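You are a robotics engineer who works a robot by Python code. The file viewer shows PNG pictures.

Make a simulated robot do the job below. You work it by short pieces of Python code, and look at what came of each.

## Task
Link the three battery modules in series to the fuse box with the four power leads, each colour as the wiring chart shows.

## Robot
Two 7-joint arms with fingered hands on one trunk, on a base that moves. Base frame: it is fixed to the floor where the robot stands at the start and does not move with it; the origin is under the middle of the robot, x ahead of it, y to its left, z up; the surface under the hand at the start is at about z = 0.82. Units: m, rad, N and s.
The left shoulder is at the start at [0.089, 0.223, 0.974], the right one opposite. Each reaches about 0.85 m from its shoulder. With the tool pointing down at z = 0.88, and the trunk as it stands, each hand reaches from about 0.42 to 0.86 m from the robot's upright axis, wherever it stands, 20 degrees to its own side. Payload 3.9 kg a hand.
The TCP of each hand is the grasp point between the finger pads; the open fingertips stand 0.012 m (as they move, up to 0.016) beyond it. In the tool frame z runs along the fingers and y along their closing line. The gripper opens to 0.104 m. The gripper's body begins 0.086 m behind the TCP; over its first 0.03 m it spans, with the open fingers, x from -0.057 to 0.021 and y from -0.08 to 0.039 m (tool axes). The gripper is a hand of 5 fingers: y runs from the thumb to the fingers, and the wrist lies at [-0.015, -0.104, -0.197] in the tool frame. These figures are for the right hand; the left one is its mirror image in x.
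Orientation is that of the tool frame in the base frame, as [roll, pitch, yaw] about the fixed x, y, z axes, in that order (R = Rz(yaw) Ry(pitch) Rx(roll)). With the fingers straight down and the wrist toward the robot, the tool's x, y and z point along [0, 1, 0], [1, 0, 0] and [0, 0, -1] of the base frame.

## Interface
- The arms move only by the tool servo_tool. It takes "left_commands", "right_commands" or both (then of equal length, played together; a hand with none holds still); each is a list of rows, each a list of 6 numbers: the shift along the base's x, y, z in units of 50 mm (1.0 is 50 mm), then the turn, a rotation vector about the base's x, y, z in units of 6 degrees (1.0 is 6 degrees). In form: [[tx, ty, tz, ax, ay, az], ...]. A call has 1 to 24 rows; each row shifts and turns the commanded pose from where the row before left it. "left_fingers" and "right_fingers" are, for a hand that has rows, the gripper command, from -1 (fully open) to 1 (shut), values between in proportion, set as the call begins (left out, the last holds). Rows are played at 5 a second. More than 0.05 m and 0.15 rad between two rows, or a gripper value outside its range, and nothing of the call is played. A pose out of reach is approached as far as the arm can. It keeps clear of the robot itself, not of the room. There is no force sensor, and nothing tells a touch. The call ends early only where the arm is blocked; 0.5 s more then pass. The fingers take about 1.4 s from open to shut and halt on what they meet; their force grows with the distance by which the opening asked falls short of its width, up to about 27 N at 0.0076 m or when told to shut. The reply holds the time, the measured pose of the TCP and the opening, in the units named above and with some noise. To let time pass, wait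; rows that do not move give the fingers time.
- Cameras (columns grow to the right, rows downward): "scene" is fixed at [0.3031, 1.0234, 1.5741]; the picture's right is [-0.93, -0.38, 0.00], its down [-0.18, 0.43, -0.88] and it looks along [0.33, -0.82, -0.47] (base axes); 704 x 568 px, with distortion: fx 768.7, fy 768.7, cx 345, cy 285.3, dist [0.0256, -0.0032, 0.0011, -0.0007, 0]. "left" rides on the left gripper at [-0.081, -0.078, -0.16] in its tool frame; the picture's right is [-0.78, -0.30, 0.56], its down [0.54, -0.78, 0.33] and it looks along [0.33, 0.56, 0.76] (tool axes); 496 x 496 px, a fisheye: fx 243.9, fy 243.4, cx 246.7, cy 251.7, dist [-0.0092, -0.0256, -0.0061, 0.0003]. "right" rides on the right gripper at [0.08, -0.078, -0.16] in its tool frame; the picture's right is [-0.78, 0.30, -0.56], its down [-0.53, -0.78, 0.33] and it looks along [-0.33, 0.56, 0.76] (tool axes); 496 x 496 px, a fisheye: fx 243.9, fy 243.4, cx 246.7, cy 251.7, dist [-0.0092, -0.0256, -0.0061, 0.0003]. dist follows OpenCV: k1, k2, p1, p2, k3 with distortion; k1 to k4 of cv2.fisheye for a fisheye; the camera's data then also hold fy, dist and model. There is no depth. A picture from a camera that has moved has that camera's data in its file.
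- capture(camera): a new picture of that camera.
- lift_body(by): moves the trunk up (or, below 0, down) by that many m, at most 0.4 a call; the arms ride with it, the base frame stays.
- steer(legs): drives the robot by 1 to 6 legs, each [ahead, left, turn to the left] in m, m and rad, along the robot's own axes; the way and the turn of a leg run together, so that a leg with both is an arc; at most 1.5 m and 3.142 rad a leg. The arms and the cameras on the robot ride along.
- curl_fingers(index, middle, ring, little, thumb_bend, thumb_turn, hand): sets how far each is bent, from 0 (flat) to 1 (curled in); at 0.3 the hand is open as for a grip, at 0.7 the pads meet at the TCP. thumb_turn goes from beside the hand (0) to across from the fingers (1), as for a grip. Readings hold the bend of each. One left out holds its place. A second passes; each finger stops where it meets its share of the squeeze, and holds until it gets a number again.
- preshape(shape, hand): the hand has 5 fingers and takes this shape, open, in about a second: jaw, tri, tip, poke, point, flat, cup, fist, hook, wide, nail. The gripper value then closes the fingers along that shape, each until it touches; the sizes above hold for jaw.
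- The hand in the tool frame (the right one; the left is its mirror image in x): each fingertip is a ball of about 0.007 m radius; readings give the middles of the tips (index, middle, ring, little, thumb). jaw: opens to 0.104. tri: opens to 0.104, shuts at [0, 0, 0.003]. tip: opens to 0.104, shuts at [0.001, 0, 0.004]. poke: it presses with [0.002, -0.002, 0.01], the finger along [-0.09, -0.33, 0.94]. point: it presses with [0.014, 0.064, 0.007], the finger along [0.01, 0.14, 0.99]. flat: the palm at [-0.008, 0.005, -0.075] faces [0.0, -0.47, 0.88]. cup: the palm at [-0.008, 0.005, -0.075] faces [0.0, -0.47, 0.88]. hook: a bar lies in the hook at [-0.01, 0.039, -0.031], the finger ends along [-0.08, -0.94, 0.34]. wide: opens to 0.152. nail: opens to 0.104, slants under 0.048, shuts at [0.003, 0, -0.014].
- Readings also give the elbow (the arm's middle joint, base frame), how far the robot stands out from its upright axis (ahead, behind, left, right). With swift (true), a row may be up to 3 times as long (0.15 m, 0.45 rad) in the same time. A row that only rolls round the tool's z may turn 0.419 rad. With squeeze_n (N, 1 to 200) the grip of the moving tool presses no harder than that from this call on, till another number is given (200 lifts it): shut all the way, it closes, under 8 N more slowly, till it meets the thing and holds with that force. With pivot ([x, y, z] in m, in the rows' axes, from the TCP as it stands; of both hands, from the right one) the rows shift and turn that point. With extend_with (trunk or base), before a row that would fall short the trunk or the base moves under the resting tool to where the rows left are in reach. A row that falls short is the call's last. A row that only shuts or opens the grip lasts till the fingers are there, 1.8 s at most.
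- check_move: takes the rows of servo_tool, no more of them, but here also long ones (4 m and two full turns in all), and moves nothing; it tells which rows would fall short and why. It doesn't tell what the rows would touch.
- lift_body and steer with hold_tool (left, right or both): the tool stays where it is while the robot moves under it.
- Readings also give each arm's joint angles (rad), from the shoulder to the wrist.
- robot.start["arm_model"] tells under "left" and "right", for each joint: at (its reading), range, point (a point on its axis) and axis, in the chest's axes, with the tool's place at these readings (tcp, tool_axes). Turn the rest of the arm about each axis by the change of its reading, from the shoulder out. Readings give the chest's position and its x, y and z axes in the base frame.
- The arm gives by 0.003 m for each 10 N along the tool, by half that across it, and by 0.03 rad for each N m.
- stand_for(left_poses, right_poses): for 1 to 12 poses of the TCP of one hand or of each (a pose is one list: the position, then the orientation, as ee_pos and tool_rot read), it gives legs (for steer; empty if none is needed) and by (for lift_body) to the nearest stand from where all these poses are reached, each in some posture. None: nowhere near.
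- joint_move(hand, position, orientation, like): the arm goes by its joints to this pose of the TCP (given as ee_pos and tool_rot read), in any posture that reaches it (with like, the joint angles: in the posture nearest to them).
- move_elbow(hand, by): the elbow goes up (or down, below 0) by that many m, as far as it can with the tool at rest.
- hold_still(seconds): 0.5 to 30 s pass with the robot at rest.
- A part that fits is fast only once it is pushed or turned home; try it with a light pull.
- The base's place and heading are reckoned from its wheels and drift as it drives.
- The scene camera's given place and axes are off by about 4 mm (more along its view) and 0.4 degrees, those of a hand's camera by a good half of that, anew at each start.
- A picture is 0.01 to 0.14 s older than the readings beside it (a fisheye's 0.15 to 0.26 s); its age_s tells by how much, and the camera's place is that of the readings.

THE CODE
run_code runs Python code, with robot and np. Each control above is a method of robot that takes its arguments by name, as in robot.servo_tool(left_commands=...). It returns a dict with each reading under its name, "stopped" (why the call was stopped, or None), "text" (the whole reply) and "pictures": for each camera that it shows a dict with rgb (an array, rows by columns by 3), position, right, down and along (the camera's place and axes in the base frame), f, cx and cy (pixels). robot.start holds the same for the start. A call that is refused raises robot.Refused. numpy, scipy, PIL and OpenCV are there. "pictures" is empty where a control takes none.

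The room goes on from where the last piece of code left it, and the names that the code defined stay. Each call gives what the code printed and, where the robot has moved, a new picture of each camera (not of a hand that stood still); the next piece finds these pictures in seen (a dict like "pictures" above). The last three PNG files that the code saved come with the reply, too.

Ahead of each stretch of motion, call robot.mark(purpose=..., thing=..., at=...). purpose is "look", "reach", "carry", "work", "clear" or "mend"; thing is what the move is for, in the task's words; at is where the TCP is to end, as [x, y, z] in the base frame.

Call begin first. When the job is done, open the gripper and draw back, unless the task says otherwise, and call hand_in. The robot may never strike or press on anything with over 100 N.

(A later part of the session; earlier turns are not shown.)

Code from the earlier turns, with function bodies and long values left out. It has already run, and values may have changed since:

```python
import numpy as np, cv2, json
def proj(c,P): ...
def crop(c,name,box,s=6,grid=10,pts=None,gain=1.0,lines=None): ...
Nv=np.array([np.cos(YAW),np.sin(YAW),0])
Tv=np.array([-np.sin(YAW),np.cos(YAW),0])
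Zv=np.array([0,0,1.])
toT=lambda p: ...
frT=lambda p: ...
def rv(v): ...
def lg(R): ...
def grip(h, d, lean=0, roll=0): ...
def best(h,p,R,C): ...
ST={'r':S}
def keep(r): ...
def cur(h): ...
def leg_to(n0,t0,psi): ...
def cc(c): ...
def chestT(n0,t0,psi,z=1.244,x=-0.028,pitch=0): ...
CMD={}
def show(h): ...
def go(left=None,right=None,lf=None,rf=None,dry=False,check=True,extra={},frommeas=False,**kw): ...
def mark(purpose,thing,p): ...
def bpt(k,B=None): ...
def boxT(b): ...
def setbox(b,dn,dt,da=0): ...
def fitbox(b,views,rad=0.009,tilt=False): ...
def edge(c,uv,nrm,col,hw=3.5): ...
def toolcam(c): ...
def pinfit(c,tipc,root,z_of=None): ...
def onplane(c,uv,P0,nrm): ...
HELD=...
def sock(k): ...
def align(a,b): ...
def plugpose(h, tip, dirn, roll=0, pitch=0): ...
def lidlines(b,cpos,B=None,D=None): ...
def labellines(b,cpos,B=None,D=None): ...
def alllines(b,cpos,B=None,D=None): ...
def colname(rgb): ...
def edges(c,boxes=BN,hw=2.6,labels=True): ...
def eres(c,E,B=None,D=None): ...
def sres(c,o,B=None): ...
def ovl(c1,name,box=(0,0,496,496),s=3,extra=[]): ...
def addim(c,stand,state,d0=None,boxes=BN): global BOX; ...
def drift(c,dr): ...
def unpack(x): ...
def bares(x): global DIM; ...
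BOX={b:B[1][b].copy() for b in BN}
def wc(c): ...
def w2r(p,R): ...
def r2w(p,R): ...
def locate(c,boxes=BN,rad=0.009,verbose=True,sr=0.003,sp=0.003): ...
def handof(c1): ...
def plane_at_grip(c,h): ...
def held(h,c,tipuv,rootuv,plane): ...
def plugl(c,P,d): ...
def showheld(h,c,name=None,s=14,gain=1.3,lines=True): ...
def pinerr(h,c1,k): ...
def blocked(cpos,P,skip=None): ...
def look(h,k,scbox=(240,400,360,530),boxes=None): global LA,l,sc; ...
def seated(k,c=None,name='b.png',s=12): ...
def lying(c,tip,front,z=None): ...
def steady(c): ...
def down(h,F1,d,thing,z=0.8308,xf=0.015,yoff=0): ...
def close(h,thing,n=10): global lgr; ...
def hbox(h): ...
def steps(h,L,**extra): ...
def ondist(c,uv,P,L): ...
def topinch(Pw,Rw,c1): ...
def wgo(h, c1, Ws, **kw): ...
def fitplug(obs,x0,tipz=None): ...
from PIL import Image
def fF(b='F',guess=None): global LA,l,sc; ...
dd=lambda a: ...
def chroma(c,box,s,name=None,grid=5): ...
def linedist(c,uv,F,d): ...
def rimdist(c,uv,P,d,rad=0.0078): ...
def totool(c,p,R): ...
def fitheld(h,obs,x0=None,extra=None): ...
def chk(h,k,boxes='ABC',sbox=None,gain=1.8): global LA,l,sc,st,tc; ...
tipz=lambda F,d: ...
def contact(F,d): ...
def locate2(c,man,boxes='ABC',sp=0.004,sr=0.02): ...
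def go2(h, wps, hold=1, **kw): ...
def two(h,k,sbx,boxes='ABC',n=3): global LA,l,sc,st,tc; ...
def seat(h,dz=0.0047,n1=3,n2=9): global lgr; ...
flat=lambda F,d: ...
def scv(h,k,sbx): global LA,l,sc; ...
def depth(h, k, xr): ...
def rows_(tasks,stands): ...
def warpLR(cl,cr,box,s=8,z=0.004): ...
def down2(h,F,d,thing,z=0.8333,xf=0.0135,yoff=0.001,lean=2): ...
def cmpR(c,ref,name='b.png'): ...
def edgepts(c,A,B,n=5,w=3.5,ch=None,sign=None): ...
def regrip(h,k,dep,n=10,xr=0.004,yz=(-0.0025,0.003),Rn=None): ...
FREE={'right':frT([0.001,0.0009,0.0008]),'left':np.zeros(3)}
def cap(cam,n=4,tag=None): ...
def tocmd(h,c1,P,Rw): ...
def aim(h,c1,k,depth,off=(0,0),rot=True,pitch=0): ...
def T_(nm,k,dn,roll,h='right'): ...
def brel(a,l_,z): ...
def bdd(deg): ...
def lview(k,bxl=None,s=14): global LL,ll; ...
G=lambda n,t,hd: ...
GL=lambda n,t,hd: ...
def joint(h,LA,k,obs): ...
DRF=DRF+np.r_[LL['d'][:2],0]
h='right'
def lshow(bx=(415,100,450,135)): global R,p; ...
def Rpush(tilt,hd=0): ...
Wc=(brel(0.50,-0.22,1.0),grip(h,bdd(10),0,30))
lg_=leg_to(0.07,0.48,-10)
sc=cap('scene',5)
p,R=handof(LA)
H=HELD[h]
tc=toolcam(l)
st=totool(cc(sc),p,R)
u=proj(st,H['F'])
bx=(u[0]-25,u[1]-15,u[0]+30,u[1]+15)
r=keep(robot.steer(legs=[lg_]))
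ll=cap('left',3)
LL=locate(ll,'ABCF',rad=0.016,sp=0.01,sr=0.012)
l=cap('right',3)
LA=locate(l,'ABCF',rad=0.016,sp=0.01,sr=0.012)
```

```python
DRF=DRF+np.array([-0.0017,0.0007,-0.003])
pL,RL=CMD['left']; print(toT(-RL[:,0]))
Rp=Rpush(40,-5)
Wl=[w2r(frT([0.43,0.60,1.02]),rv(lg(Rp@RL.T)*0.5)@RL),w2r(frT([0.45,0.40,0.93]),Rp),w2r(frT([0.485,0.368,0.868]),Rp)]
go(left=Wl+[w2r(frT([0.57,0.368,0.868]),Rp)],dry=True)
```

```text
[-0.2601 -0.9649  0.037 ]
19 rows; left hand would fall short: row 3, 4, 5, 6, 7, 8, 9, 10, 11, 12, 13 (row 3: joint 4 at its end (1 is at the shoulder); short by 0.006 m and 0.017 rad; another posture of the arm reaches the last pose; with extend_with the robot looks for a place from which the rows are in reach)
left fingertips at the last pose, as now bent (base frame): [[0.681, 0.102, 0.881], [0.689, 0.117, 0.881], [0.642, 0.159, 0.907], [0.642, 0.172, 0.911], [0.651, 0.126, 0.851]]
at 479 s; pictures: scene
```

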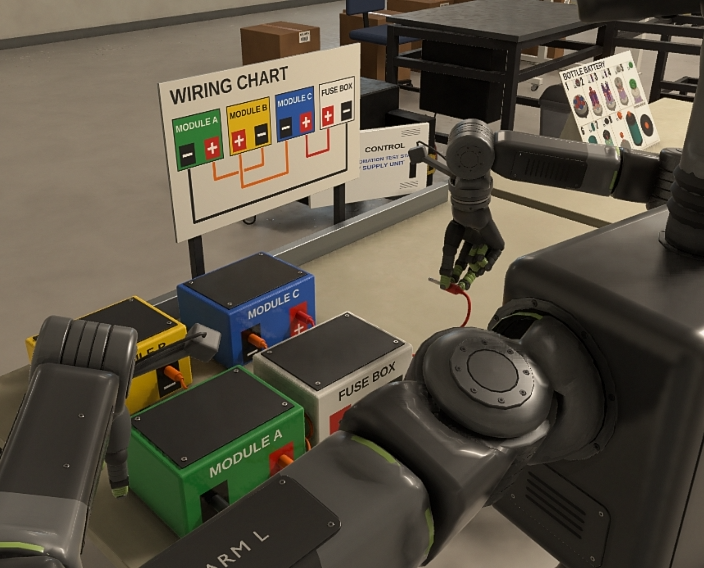

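```python
C=chestT(0.07,0.48,-10)
def Rm(f,Rp): return rv(lg(Rp@RL.T)*f)@RL
Rp=Rpush(35,-10)
for P,f in [((0.52,0.62,1.01),0.2),((0.53,0.62,1.0),0.3),((0.50,0.48,0.98),0.6),((0.49,0.42,0.96),0.8),((0.48,0.38,0.92),1),((0.485,0.368,0.868),1)]:
    print(P,f,round(best('left',frT(P),Rm(f,Rp),C)[0],2))
Wl=[w2r(frT([0.53,0.62,1.0]),Rm(0.3,Rp)),w2r(frT([0.485,0.43,0.965]),Rm(0.75,Rp)),w2r(frT([0.485,0.365,0.868]),Rp)]
go(left=Wl+[w2r(frT([0.57,0.365,0.868]),Rp)],dry=True)
```

```text
(0.52, 0.62, 1.01) 0.2 0.19
(0.53, 0.62, 1.0) 0.3 0.2
(0.5, 0.48, 0.98) 0.6 0.23
(0.49, 0.42, 0.96) 0.8 0.37
(0.48, 0.38, 0.92) 1 0.53
(0.485, 0.368, 0.868) 1 0.58
19 rows; every row is in reach
left fingertips at the last pose, as now bent (base frame): [[0.679, 0.097, 0.88], [0.689, 0.112, 0.88], [0.647, 0.157, 0.91], [0.648, 0.169, 0.915], [0.649, 0.126, 0.852]]
at 479 s; pictures: scene
```

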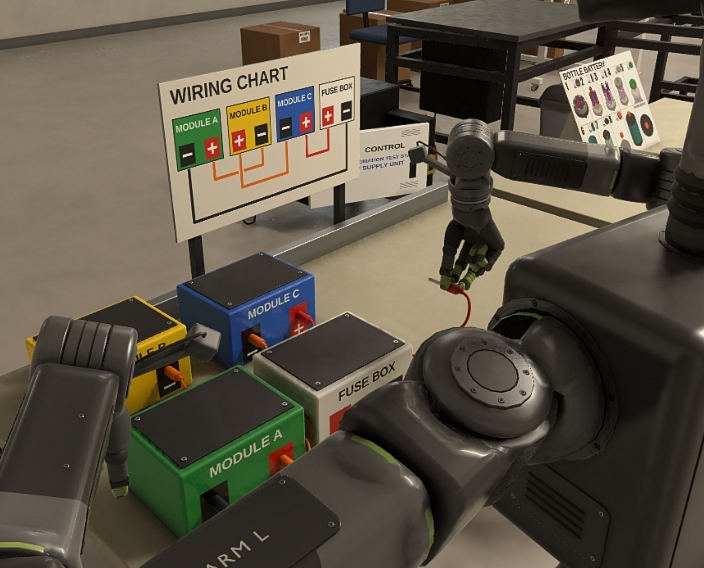

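```python
mark('reach','fuse box, to slide it back to its place',Wl[-1][0])
go2('left',Wl,hold=3,f=1.0,v=0.03,blend=0.025)
print(ST['r']['left_fingertips']); show('right')
ll=cap('left',3); LL=locate(ll,'ABCF',rad=0.012,sp=0.004,sr=0.004); p,R=handof(LL); print([toT(p+R@np.array(x)) for x in ST['r']['left_fingertips']])
```

```text
t=483.8 left T=[0.4845 0.3637 0.8689] w=0.0 q=[1.054, 0.155, -1.984, 1.805, -0.251, -1.745, 1.953] elb=[0.4064 0.6753 1.0725] err_mm=[-0.1 -0.3  0.9] err_deg=[ 0.03  0.18 -0.1 ]
[[-0.0089, 0.0022, 0.004], [0.0093, 0.0021, 0.003], [0.0258, -0.0049, -0.0662], [0.0366, -0.0061, -0.0709], [0.0005, -0.004, 0.0024]]
t=483.8 right T=[0.5269 0.1673 0.999 ] w=0.0112 q=[1.351, 0.745, -1.297, 1.571, 1.3, -1.761, 2.175] elb=[0.2535 0.0033 1.1925] err_mm=[ 0.1 -3.6 -1. ] err_deg=[ 0.17 -0.06 -0.  ]
left 0 screws 6 edge pts; shift [ 0.6  1.9 -0.1] turn [-0.   -0.    0.01] res 0 0.03
[array([0.4887, 0.3562, 0.868 ]), array([0.4913, 0.3742, 0.8688]), array([0.4495, 0.3984, 0.9215]), array([0.4478, 0.4096, 0.9247]), array([0.4845, 0.3665, 0.8658])]
at 484 s; pictures: scene, left
```

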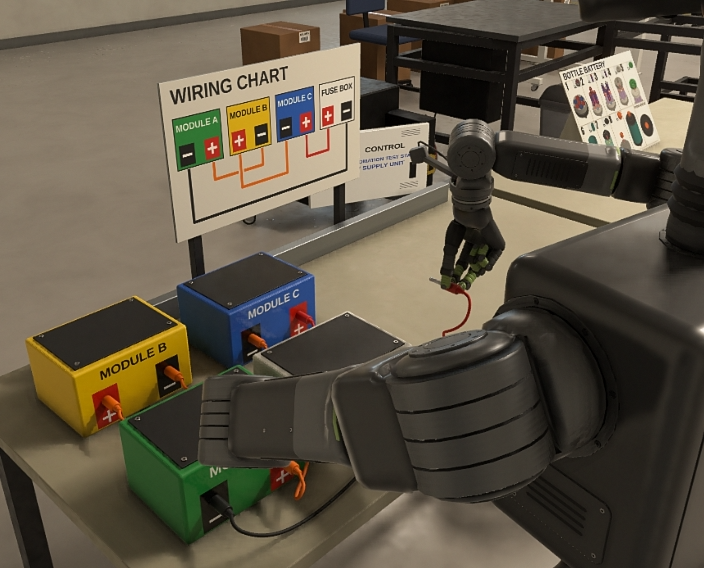

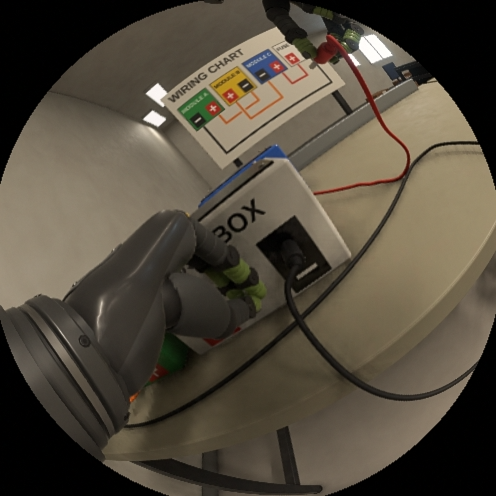

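```python
n_=rv(-Zv*DRF[2])@Nv
mark('work','slide fuse box back to its place',CMD['left'][0]+n_*0.08)
steps('left',[n_*0.008,n_*0.007]+[n_*0.005]*13+[n_*0]*2)
print(ST['r']['left_fingertips'],ST['r']['chest position'])
sc=cap('scene',3); l=cap('right',3); LA=locate(l,'C',sp=0.004,sr=0.004)
b0=BOX['F'].copy(); setbox('F',-0.039,-0.012,-2.5); fitbox('F',[cc(sc),LA],rad=0.014); fitbox('F',[cc(sc),LA],tilt=True)
crop(l,'a.png',(0,140,260,496),3,20,gain=1.3)
```

```text
t=487.8 left T=[0.553  0.3609 0.8708] w=0.0 q=[1.101, 0.192, -1.937, 1.649, -0.23, -1.534, 1.946] elb=[0.416  0.6863 1.0896] err_mm=[-11.7  -3.    2.8] err_deg=[ 0.16 -1.06 -0.22]
[[-0.0089, 0.0022, 0.004], [0.0105, -0.0118, -0.0027], [0.0253, -0.004, -0.0649], [0.037, -0.0059, -0.0704], [-0.0018, -0.0044, 0.0015]] [0.2245, 0.4254, 1.2425]
right 0 screws 0 edge pts; shift [0. 0. 0.] turn [0. 0. 0.] res 0 0
F: centre [0.6417 0.363 ] moved [-42.2 -17.5] mm turned -2.11 tilt 0.0 [3, 3] rms 0.921138893273785
F: centre [0.6417 0.363 ] moved [-42.2 -17.5] mm turned -2.11 tilt 0.0 [3, 3] rms 0.9358552335566219
at 489 s; pictures: scene, left, a.png
```

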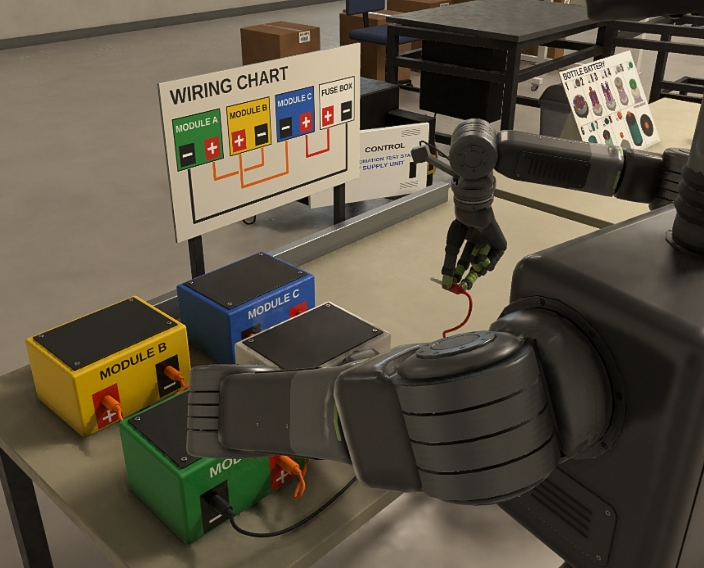

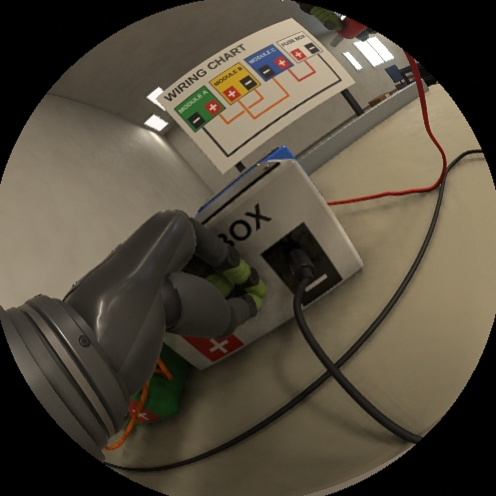

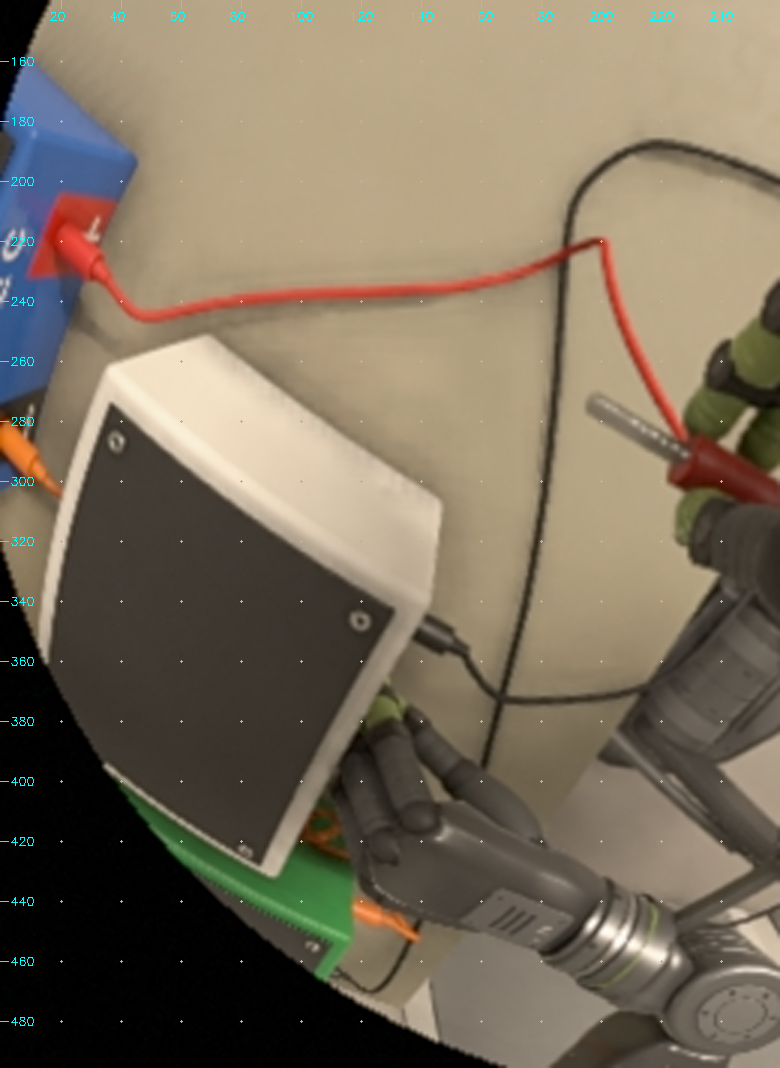

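```python
fitbox('F',[cc(sc)])
steps('left',[n_*0.0043]*3+[n_*0]*2)
sc=cap('scene',4); BOX['F']=BOX['F']+np.r_[Nv[:2]*0.013,0]; fitbox('F',[cc(sc)],rad=0.012); fitbox('F',[cc(sc)])
l=cap('right',3); crop(l,'a.png',(0,140,260,496),3,20,gain=1.3)
print(toT(sock('F_L')[0]),toT(sock('F_R')[0]))
```

```text
F: centre [0.6387 0.3672] moved [-45.2 -13.2] mm turned -2.31 tilt 0.0 [3] rms 0.1128342377271802
t=492.7 left T=[0.5672 0.3616 0.8695] w=0.0 q=[1.121, 0.192, -1.943, 1.618, -0.215, -1.497, 1.96] elb=[0.4181 0.6849 1.0921] err_mm=[-10.4  -2.3   1.5] err_deg=[ 0.   -0.97 -0.16]
F: centre [0.6519 0.3673] moved [-32.1 -13.2] mm turned -2.63 tilt 0.0 [3] rms 0.07630547563348705
F: centre [0.6519 0.3673] moved [-32.1 -13.1] mm turned -2.63 tilt 0.0 [3] rms 0.05638955463121603
[0.5797 0.4257 0.8716] [0.5746 0.3159 0.8716]
at 495 s; pictures: scene, left, a.png
```

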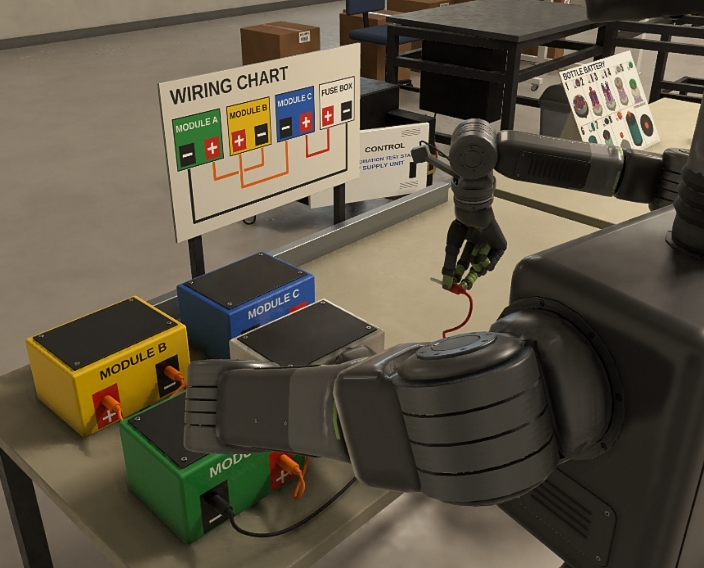

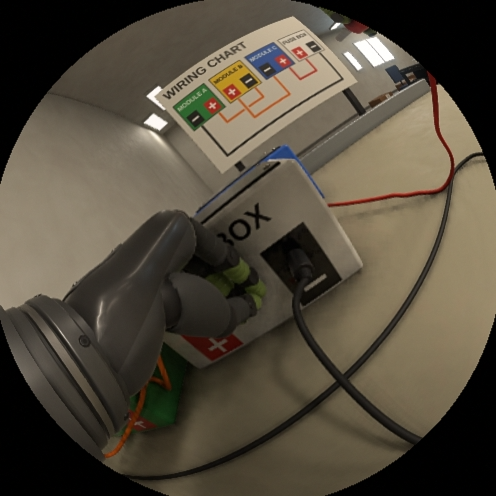

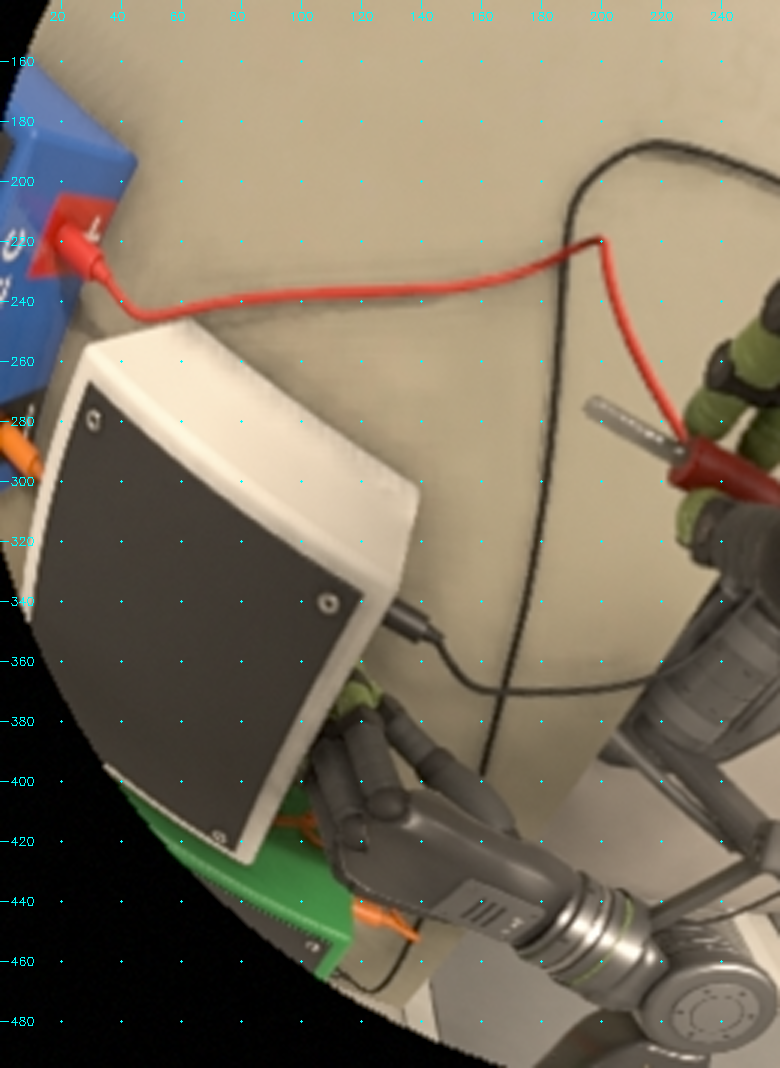

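```python
pc,Rc=CMD['left']
Wl=[(pc-n_*0.06+Zv*0.02,Rc),w2r(frT([0.485,0.43,0.975]),Rm(0.75,Rp)),w2r(frT([0.53,0.62,1.01]),Rm(0.3,Rp)),(frT([0.485,0.785,1.035]),RL)]
mark('clear','fuse box',Wl[-1][0])
go(left=Wl,dry=True)
go2('left',Wl,hold=2,f=0.35,v=0.035,blend=0.025)
print(ST['r']['left_fingertips'])
ll=cap('left',4); sc=cap('scene',4); LL=locate(ll,'ABC',rad=0.012,sp=0.006,sr=0.006)
fitbox('F',[cc(sc),LL],tilt=True); print(toT(sock('F_L')[0]))
k='F_L'; s_,ax=sock(k)
u=proj(cc(sc),s_); v=proj(LL,s_); print(u,v)
Image.fromarray(np.hstack([crop(sc,None,(u[0]-20,u[1]-20,u[0]+20,u[1]+20),14,5,gain=1.3,pts=[u]),crop(ll,None,(v[0]-20,v[1]-20,v[0]+20,v[1]+20),14,5,gain=1.3,pts=[v])])).save('a.png')
```

```text
18 rows; every row is in reach
left fingertips at the last pose, as now bent (base frame): [[0.756, 0.526, 1.031], [0.757, 0.55, 1.038], [0.773, 0.559, 1.097], [0.779, 0.569, 1.103], [0.756, 0.536, 1.033]]
t=500.0 left T=[0.4855 0.7845 1.0361] w=0.0346 q=[1.548, 1.737, -1.573, 2.293, 1.241, -0.969, 0.593] elb=[0.153  1.0213 1.2432] err_mm=[ 0.5 -0.5  1.1] err_deg=[ 0.08 -0.14  0.18]
[[-0.0074, 0.0238, 0.0044], [0.0097, 0.0241, 0.0038], [0.0251, -0.007, -0.055], [0.0365, -0.0085, -0.0619], [0.0002, -0.0249, 0.0031]]
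left 9 screws 93 edge pts; shift [-0.7  5.8 -0.4] turn [-0.06  0.12  0.01] res 0.31 0.1
F: centre [0.651  0.3676] moved [-33.  -12.8] mm turned -2.73 tilt 0.3 [4, 2] rms 0.11812579654313937
[0.5789 0.4261 0.8716]
[313.1847 404.0034] [409.578  130.8036]
at 500 s; pictures: scene, right, left, a.png
```

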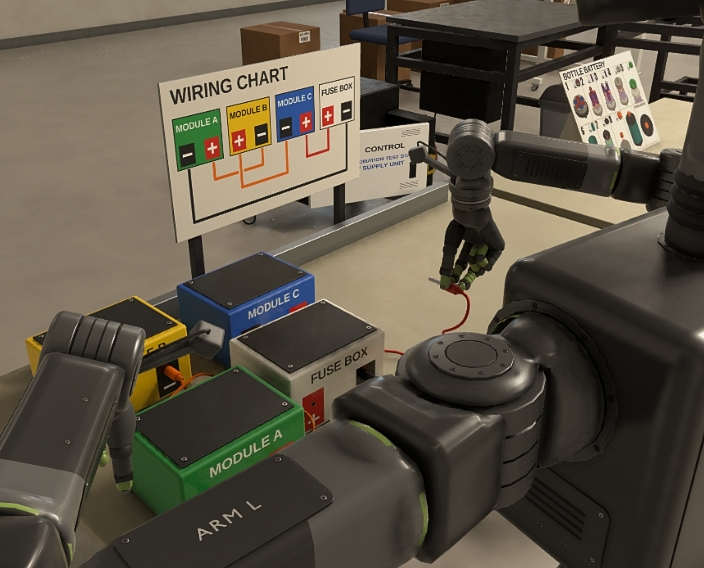

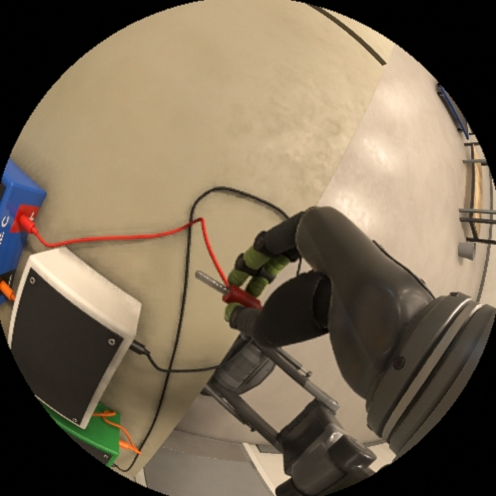

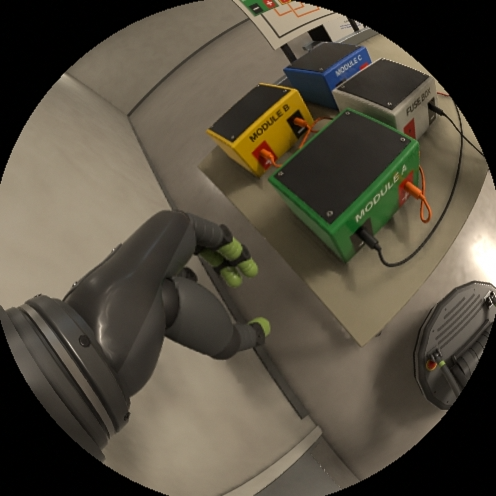

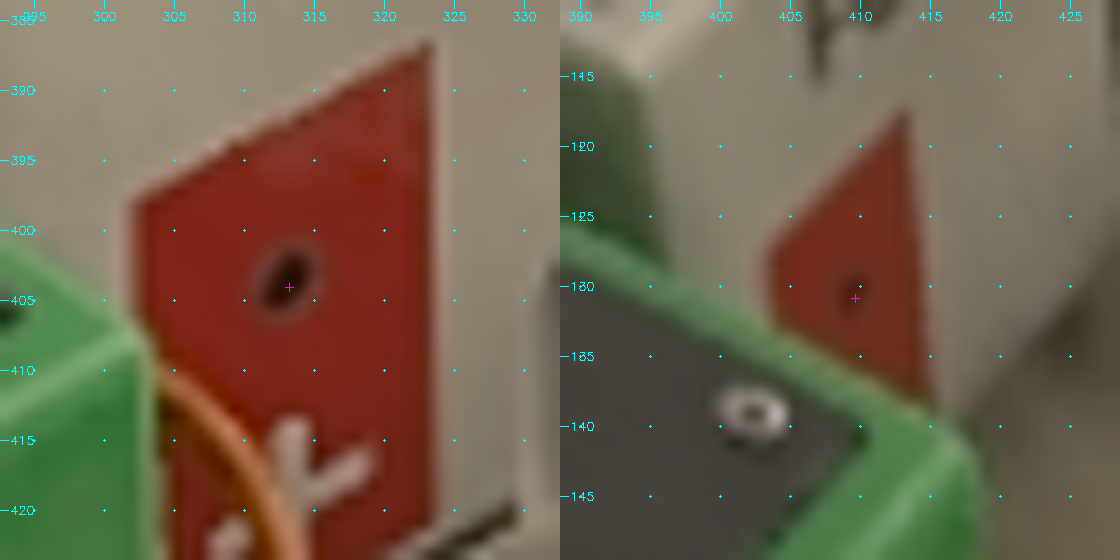

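```python
h='right'; H=HELD[h]
l=cap(h,3); LA=locate(l,'ABCF',rad=0.014,sp=0.008,sr=0.006)
Rr=plugpose(h,s_-ax*0.010,ax,33,0)
W1=w2r(frT([0.51,0.33,0.965]),Rr[1]); W3=w2r(*plugpose(h,s_-ax*0.025+Zv*0.025-Tv*0.015,ax,33,0)); W4=w2r(*plugpose(h,s_-ax*0.012,ax,33,0))
go(right=[W1,W3,W4,(W4[0]+ax*0.04,W4[1])],dry=True)
mark('carry','second red plug to fuse box +',W4[0])
go2(h,[W1,W3,W4],hold=3,v=0.024,blend=0.025)
two(h,k,(300,390,350,425),'ABCF')
```

```text
right 3 screws 37 edge pts; shift [-4.9  4.8 -0.9] turn [ 0.04 -0.13 -0.12] res 0.56 0.11
12 rows; every row is in reach
right fingertips at the last pose, as now bent (base frame): [[0.689, 0.161, 0.863], [0.673, 0.169, 0.863], [0.646, 0.157, 0.929], [0.634, 0.161, 0.934], [0.691, 0.184, 0.878]]
t=503.7 right T=[0.5253 0.4236 0.8731] w=0.0096 q=[1.138, 0.202, -1.433, 1.436, 1.08, -1.6, 2.683] elb=[0.3264 0.1563 1.111 ] err_mm=[-0.9 -3.  -0.6] err_deg=[-0.06 -0.03  0.16]
[[0.0096, 0.0111, 0.0037], [-0.0086, 0.0137, 0.0042], [-0.0248, -0.0035, -0.0653], [-0.0366, -0.0049, -0.0717], [-0.0005, -0.0132, 0.0035]]
right 4 screws 45 edge pts; shift [-3.   6.7 -2.8] turn [-0.16  0.03 -0.06] res 1.35 0.34
pin end vs socket (in, left, up) mm [-15.7   2.9  -2.3] yaw 0.0 pitch up 0.0
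at 504 s; pictures: scene, right, a.png, b.png
```

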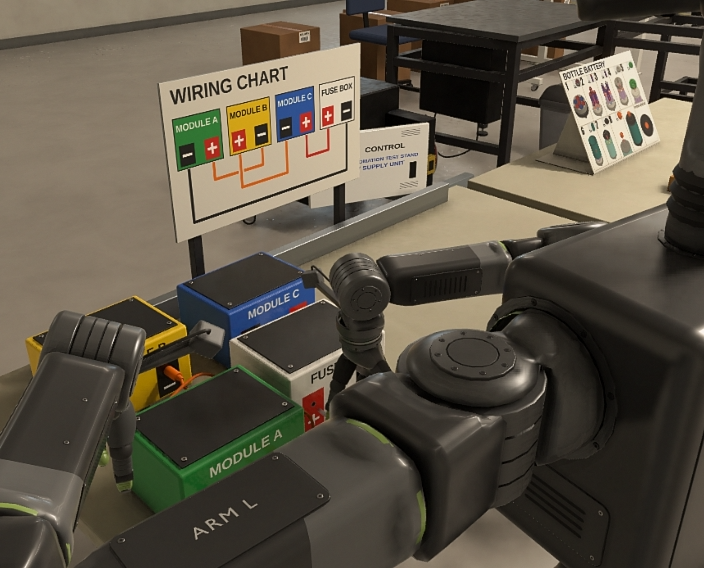

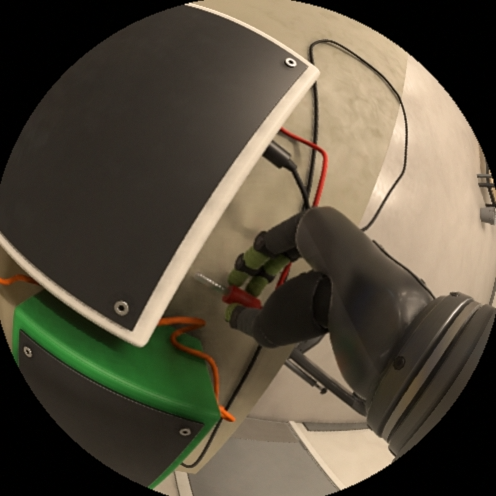

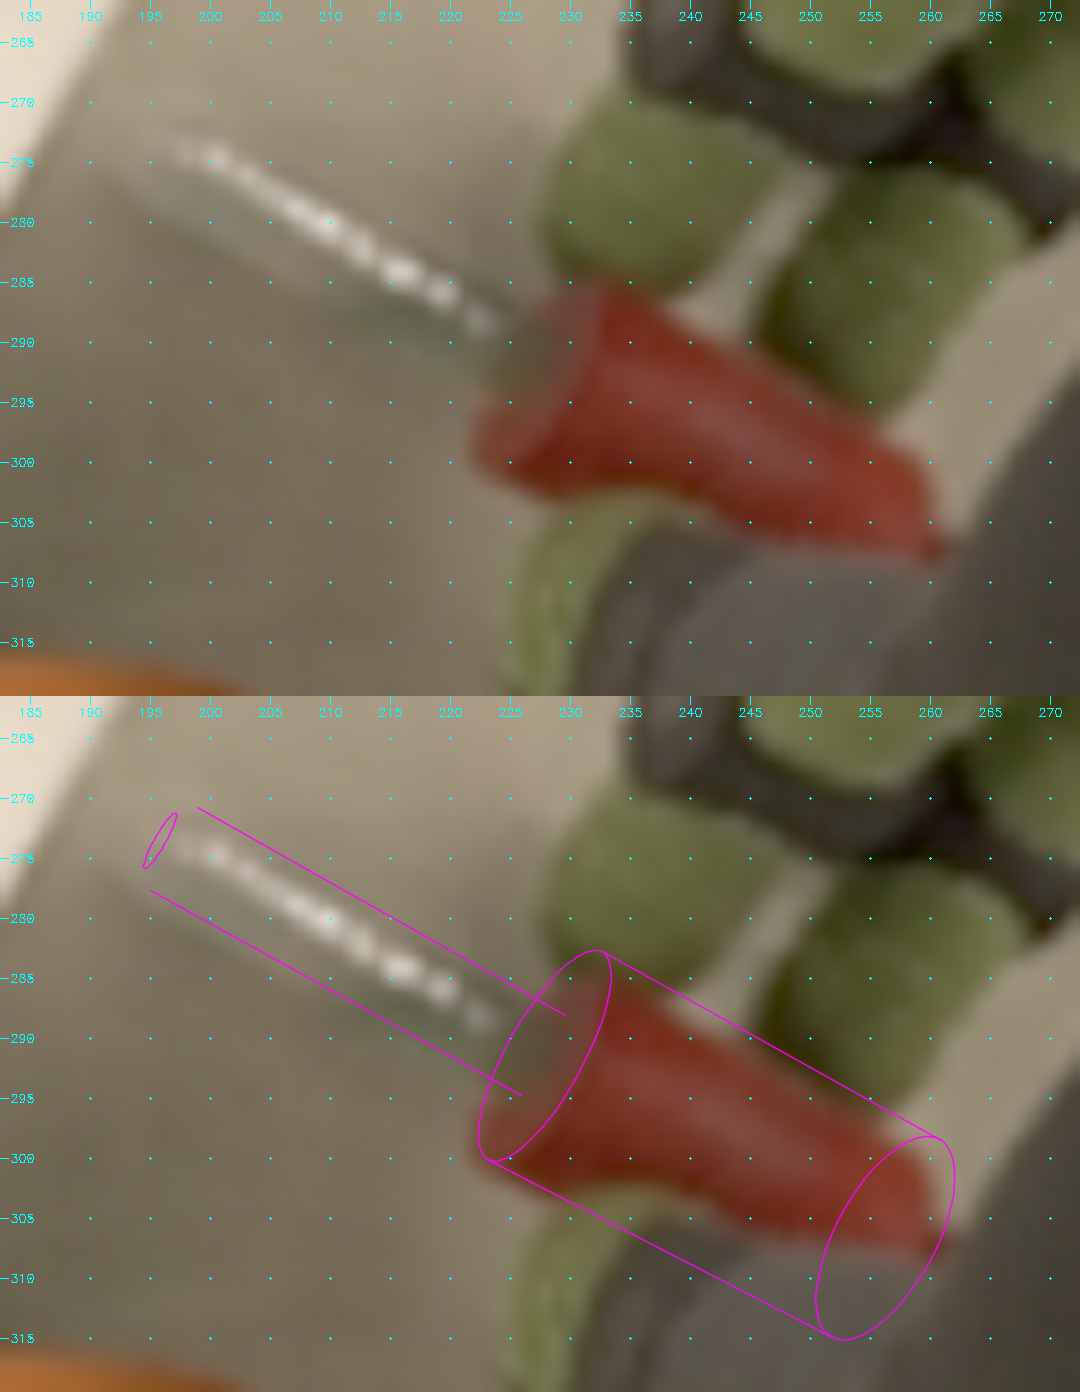

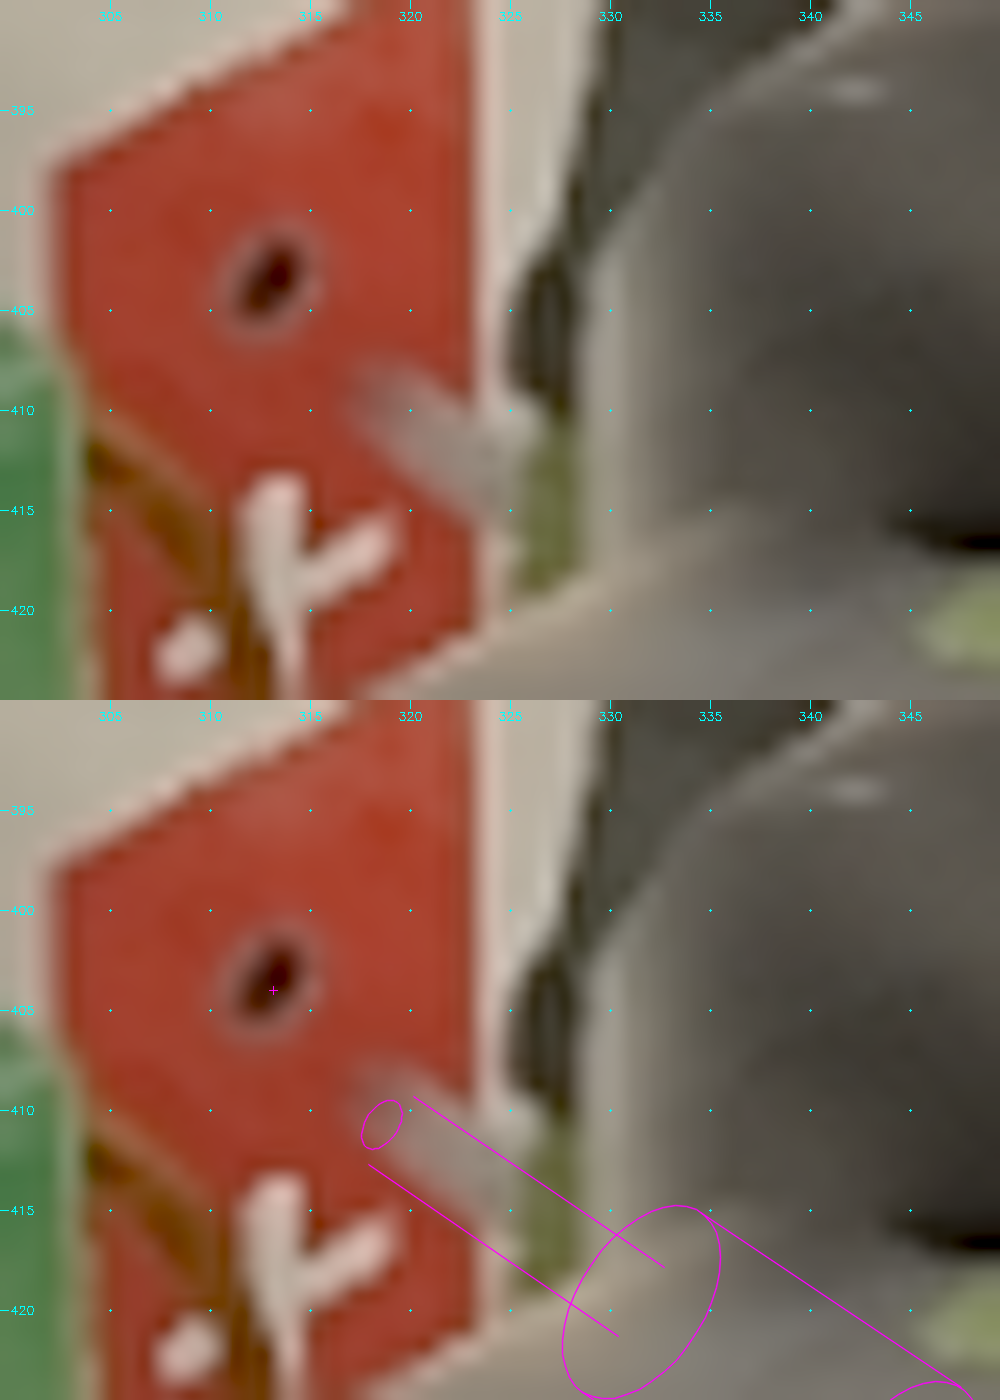

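```python
DRF=DRF+np.r_[frT([-0.002,0.006,0])[:2],0]
ll=cap('left',4); LL=locate(ll,'ABC',sp=0.004,sr=0.004); sc=cap('scene',5); l=cap(h,4)
LA=locate(l,'ABCF',sp=0.004,sr=0.004); print({kk:np.round(proj(LA,bpt(kk))-v,2) for kk,v in LA['o'].items()})
LF=locate(l,'F',sp=0.004,sr=0.004); pinerr(h,LF,k)
LAa=locate(l,'A',sp=0.004,sr=0.004); pinerr(h,LAa,k)
b0=BOX['F'].copy(); fitbox('F',[cc(sc)]); BOX['F']=b0
tc=toolcam(l); ft=np.array(ST['r'][h+'_fingertips'])[[0,1,4]]
ec=edgepts(l,(236,286.5),(257,298),5,3,ch=(1,-1,0))
obs=[(tc,'tip',(194.8,274.6),1.0),(tc,'root',(227.3,291.8),0.7),(tc,'rrim',(260,302),0.8),(tc,'body',(225,302.3),0.7),(tc,'frim',(221.7,298),0.7)]+[(tc,'body',e,0.6) for e in ec]
H6=fitheld(h,obs,None,extra=lambda F,d:contact(F,d)+[(d[2]-0.045)/0.02,(F[2]-0.0025)/0.0008])
HELD[h]=H=H6; pinerr(h,LF,k)
crop(l,'a.png',(183,262,273,320),12,5,gain=1.0,lines=plugl(tc,H['F'],H['d']))
joint(h,LF,k,[(cc(sc),'tip',(318.5+0.2,409.3+0.5),0.4)])
```

```text
left 10 screws 98 edge pts; shift [ 1.  -1.8 -0.1] turn [0.03 0.1  0.05] res 0.57 0.1
right 4 screws 45 edge pts; shift [-1.1  0.9 -2.8] turn [-0.21 -0.01 -0.04] res 1.44 0.33
{'A_BR': array([-1.44, -0.76]), 'A_FR': array([-0.91,  0.07]), 'F_FL': array([-0.26,  0.59]), 'F_FR': array([-0.05, -0.  ])}
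right 2 screws 25 edge pts; shift [-0.9  0.8 -2.5] turn [-0.12  0.12  0.  ] res 0.41 0.11
pin end vs socket (in, left, up) mm [-15.9   3.2  -1.9] yaw 0.1 pitch up -0.1
right 2 screws 17 edge pts; shift [ 0.2 -0.8 -2.2] turn [ 0.05 -0.04  0.23] res 0.67 0.25
pin end vs socket (in, left, up) mm [-14.4   2.1  -1.6] yaw 0.3 pitch up 0.1
F: centre [0.652  0.3671] moved [-32.  -13.3] mm turned -2.65 tilt 0.0 [3] rms 0.1393654499469784
F [11.727 -0.949  3.076] d [ 0.9994 -0.0191  0.0284] pitch 1.6 tip [40.7099 -1.5039  3.901 ] sd [0.4469 0.7296 0.9352] res [ 0.1 -0.1 -0.7  0.8  1.1 -0.4  0.5 -0.1 -0.3  0.2 -0.4 -0.7 -2.3  0.5 -0.8  0.7]
pin end vs socket (in, left, up) mm [-15.5   4.   -0.9] yaw -0.3 pitch up 1.1
shift [-0.2081 -0.4396  0.5553] pin end (in,left,up) [-15.6632   3.5189  -0.3739] res [-1.1  0.1 -0.8 -0.4 -0.  -0.3]
at 504 s; pictures: a.png
```

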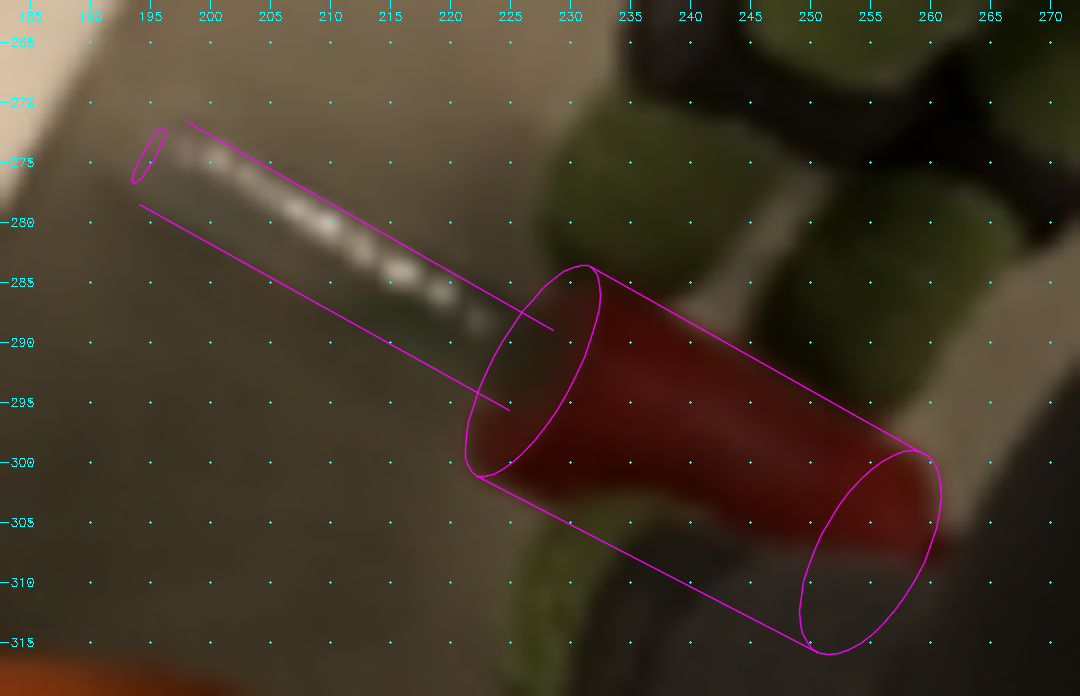

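```python
fitbox('F',[cc(sc)]); s_,ax=sock(k)
LF=locate(l,'F',sp=0.004,sr=0.004); pinerr(h,LF,k)
W=aim(h,LF,k,-0.0028,off=(0.0002,-0.0003))
mark('work','red plug into fuse box +',W[0]+ax*0.03)
go2(h,[W],hold=3,v=0.005)
two(h,k,(300,392,340,420),'F'); print(proj(cc(sc),s_))
```

```text
F: centre [0.652  0.3671] moved [-32.  -13.3] mm turned -2.65 tilt 0.0 [3] rms 0.1393654499469784
right 2 screws 24 edge pts; shift [-0.   0.2 -2.4] turn [-0.1   0.1   0.09] res 0.42 0.1
pin end vs socket (in, left, up) mm [-15.5   4.   -0.8] yaw -0.3 pitch up 1.1
t=505.4 right T=[0.5385 0.4211 0.873 ] w=0.0096 q=[1.148, 0.18, -1.419, 1.354, 1.103, -1.599, 2.621] elb=[0.3313 0.162  1.1123] err_mm=[-0.2 -0.9 -2. ] err_deg=[ 0.06  0.24 -0.15]
[[0.0096, 0.0111, 0.0037], [-0.0086, 0.0137, 0.0042], [-0.0248, -0.0035, -0.0653], [-0.0366, -0.0049, -0.0717], [-0.0005, -0.0132, 0.0035]]
right 2 screws 27 edge pts; shift [-0.  -0.9 -2.3] turn [-0.01  0.1   0.08] res 0.47 0.11
pin end vs socket (in, left, up) mm [-2.2  0.9 -1.2] yaw -0.3 pitch up -0.3
[313.0434 403.575 ]
at 505 s; pictures: scene, right, a.png, b.png
```

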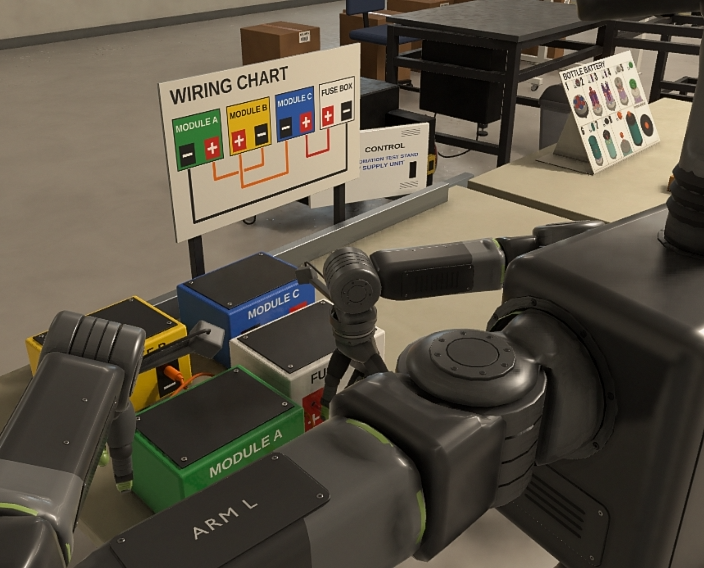

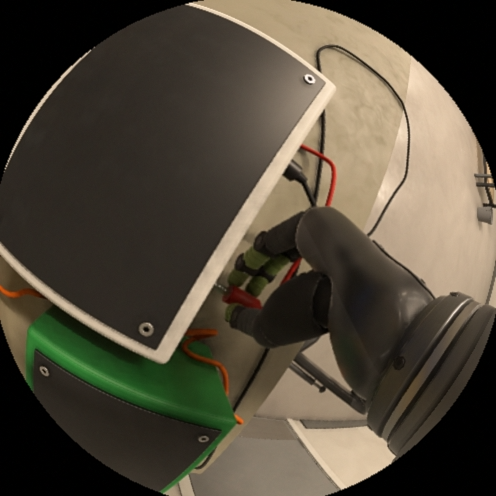

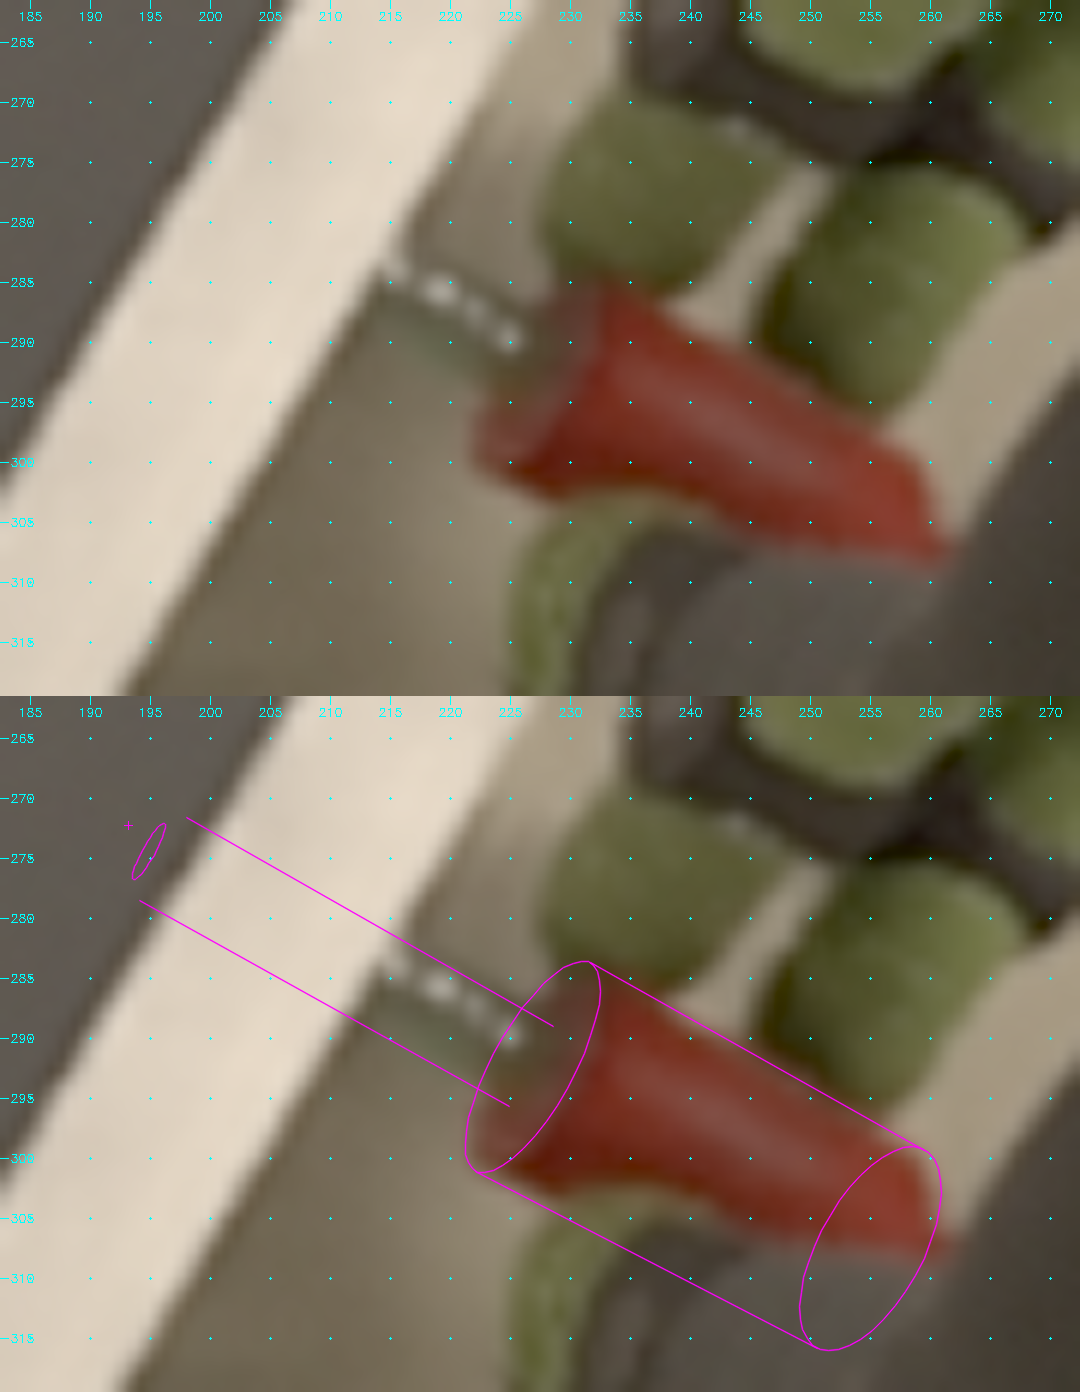

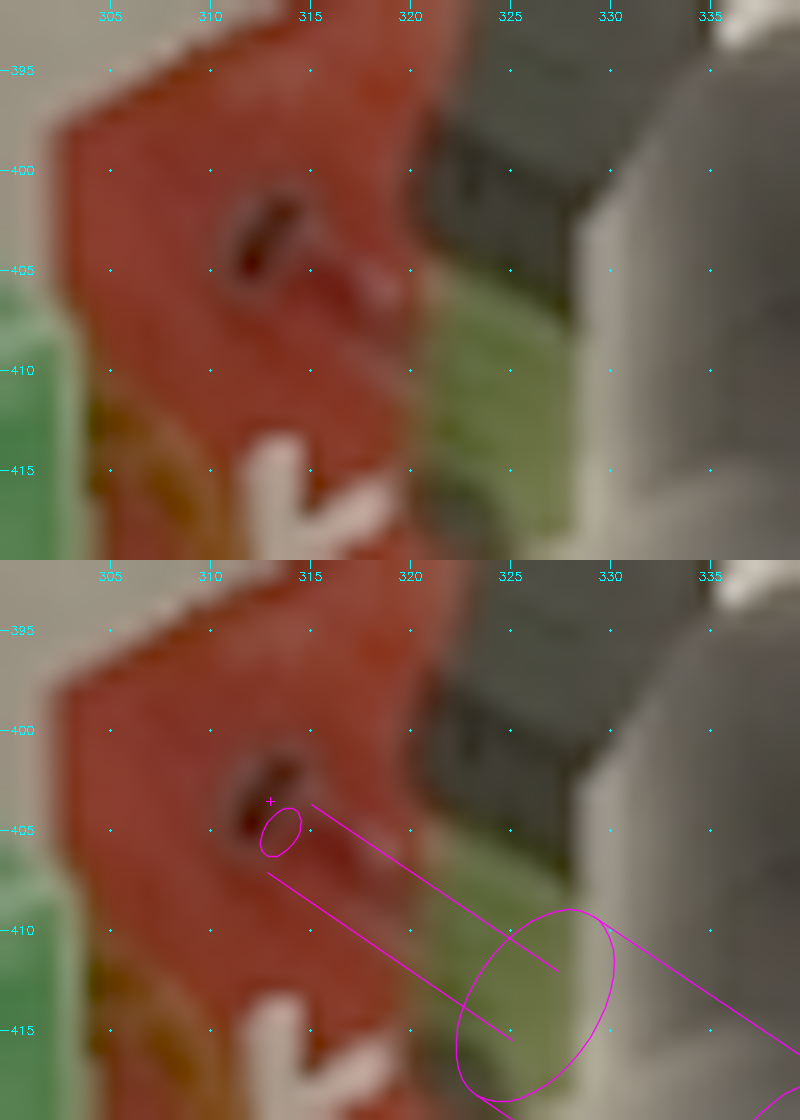

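```python
a_=rv(-Zv*DRF[2])@ax; FREE[h]=np.mean([CMD[h][0]-cur(h)[0],CMD[h][0]-np.array(l['st'][h+'_ee_pos'])],0)
steps(h,[-Tv*0.0005+Zv*0.0004+a_*0.0008]+[a_*0.0016]*4+[a_*0]*3)
two(h,k,(300,392,340,420),'F')
```

```text
t=507.1 right T=[0.5457 0.4196 0.8759] w=0.0088 q=[1.155, 0.171, -1.414, 1.326, 1.105, -1.595, 2.601] elb=[0.3316 0.1664 1.1136] err_mm=[-0.2 -1.5  0.5] err_deg=[ 0.06  0.24 -0.1 ]
[[0.0096, 0.0127, 0.0043], [-0.0086, 0.0137, 0.0042], [-0.0248, -0.0035, -0.0653], [-0.0366, -0.0049, -0.0717], [0.0014, -0.0124, 0.003]]
right 2 screws 27 edge pts; shift [-0.8  0.7 -2.2] turn [ 0.03  0.04 -0.01] res 0.47 0.12
pin end vs socket (in, left, up) mm [ 4.4  0.2 -0.1] yaw -0.2 pitch up -0.2
at 507 s; pictures: scene, right, a.png, b.png
```

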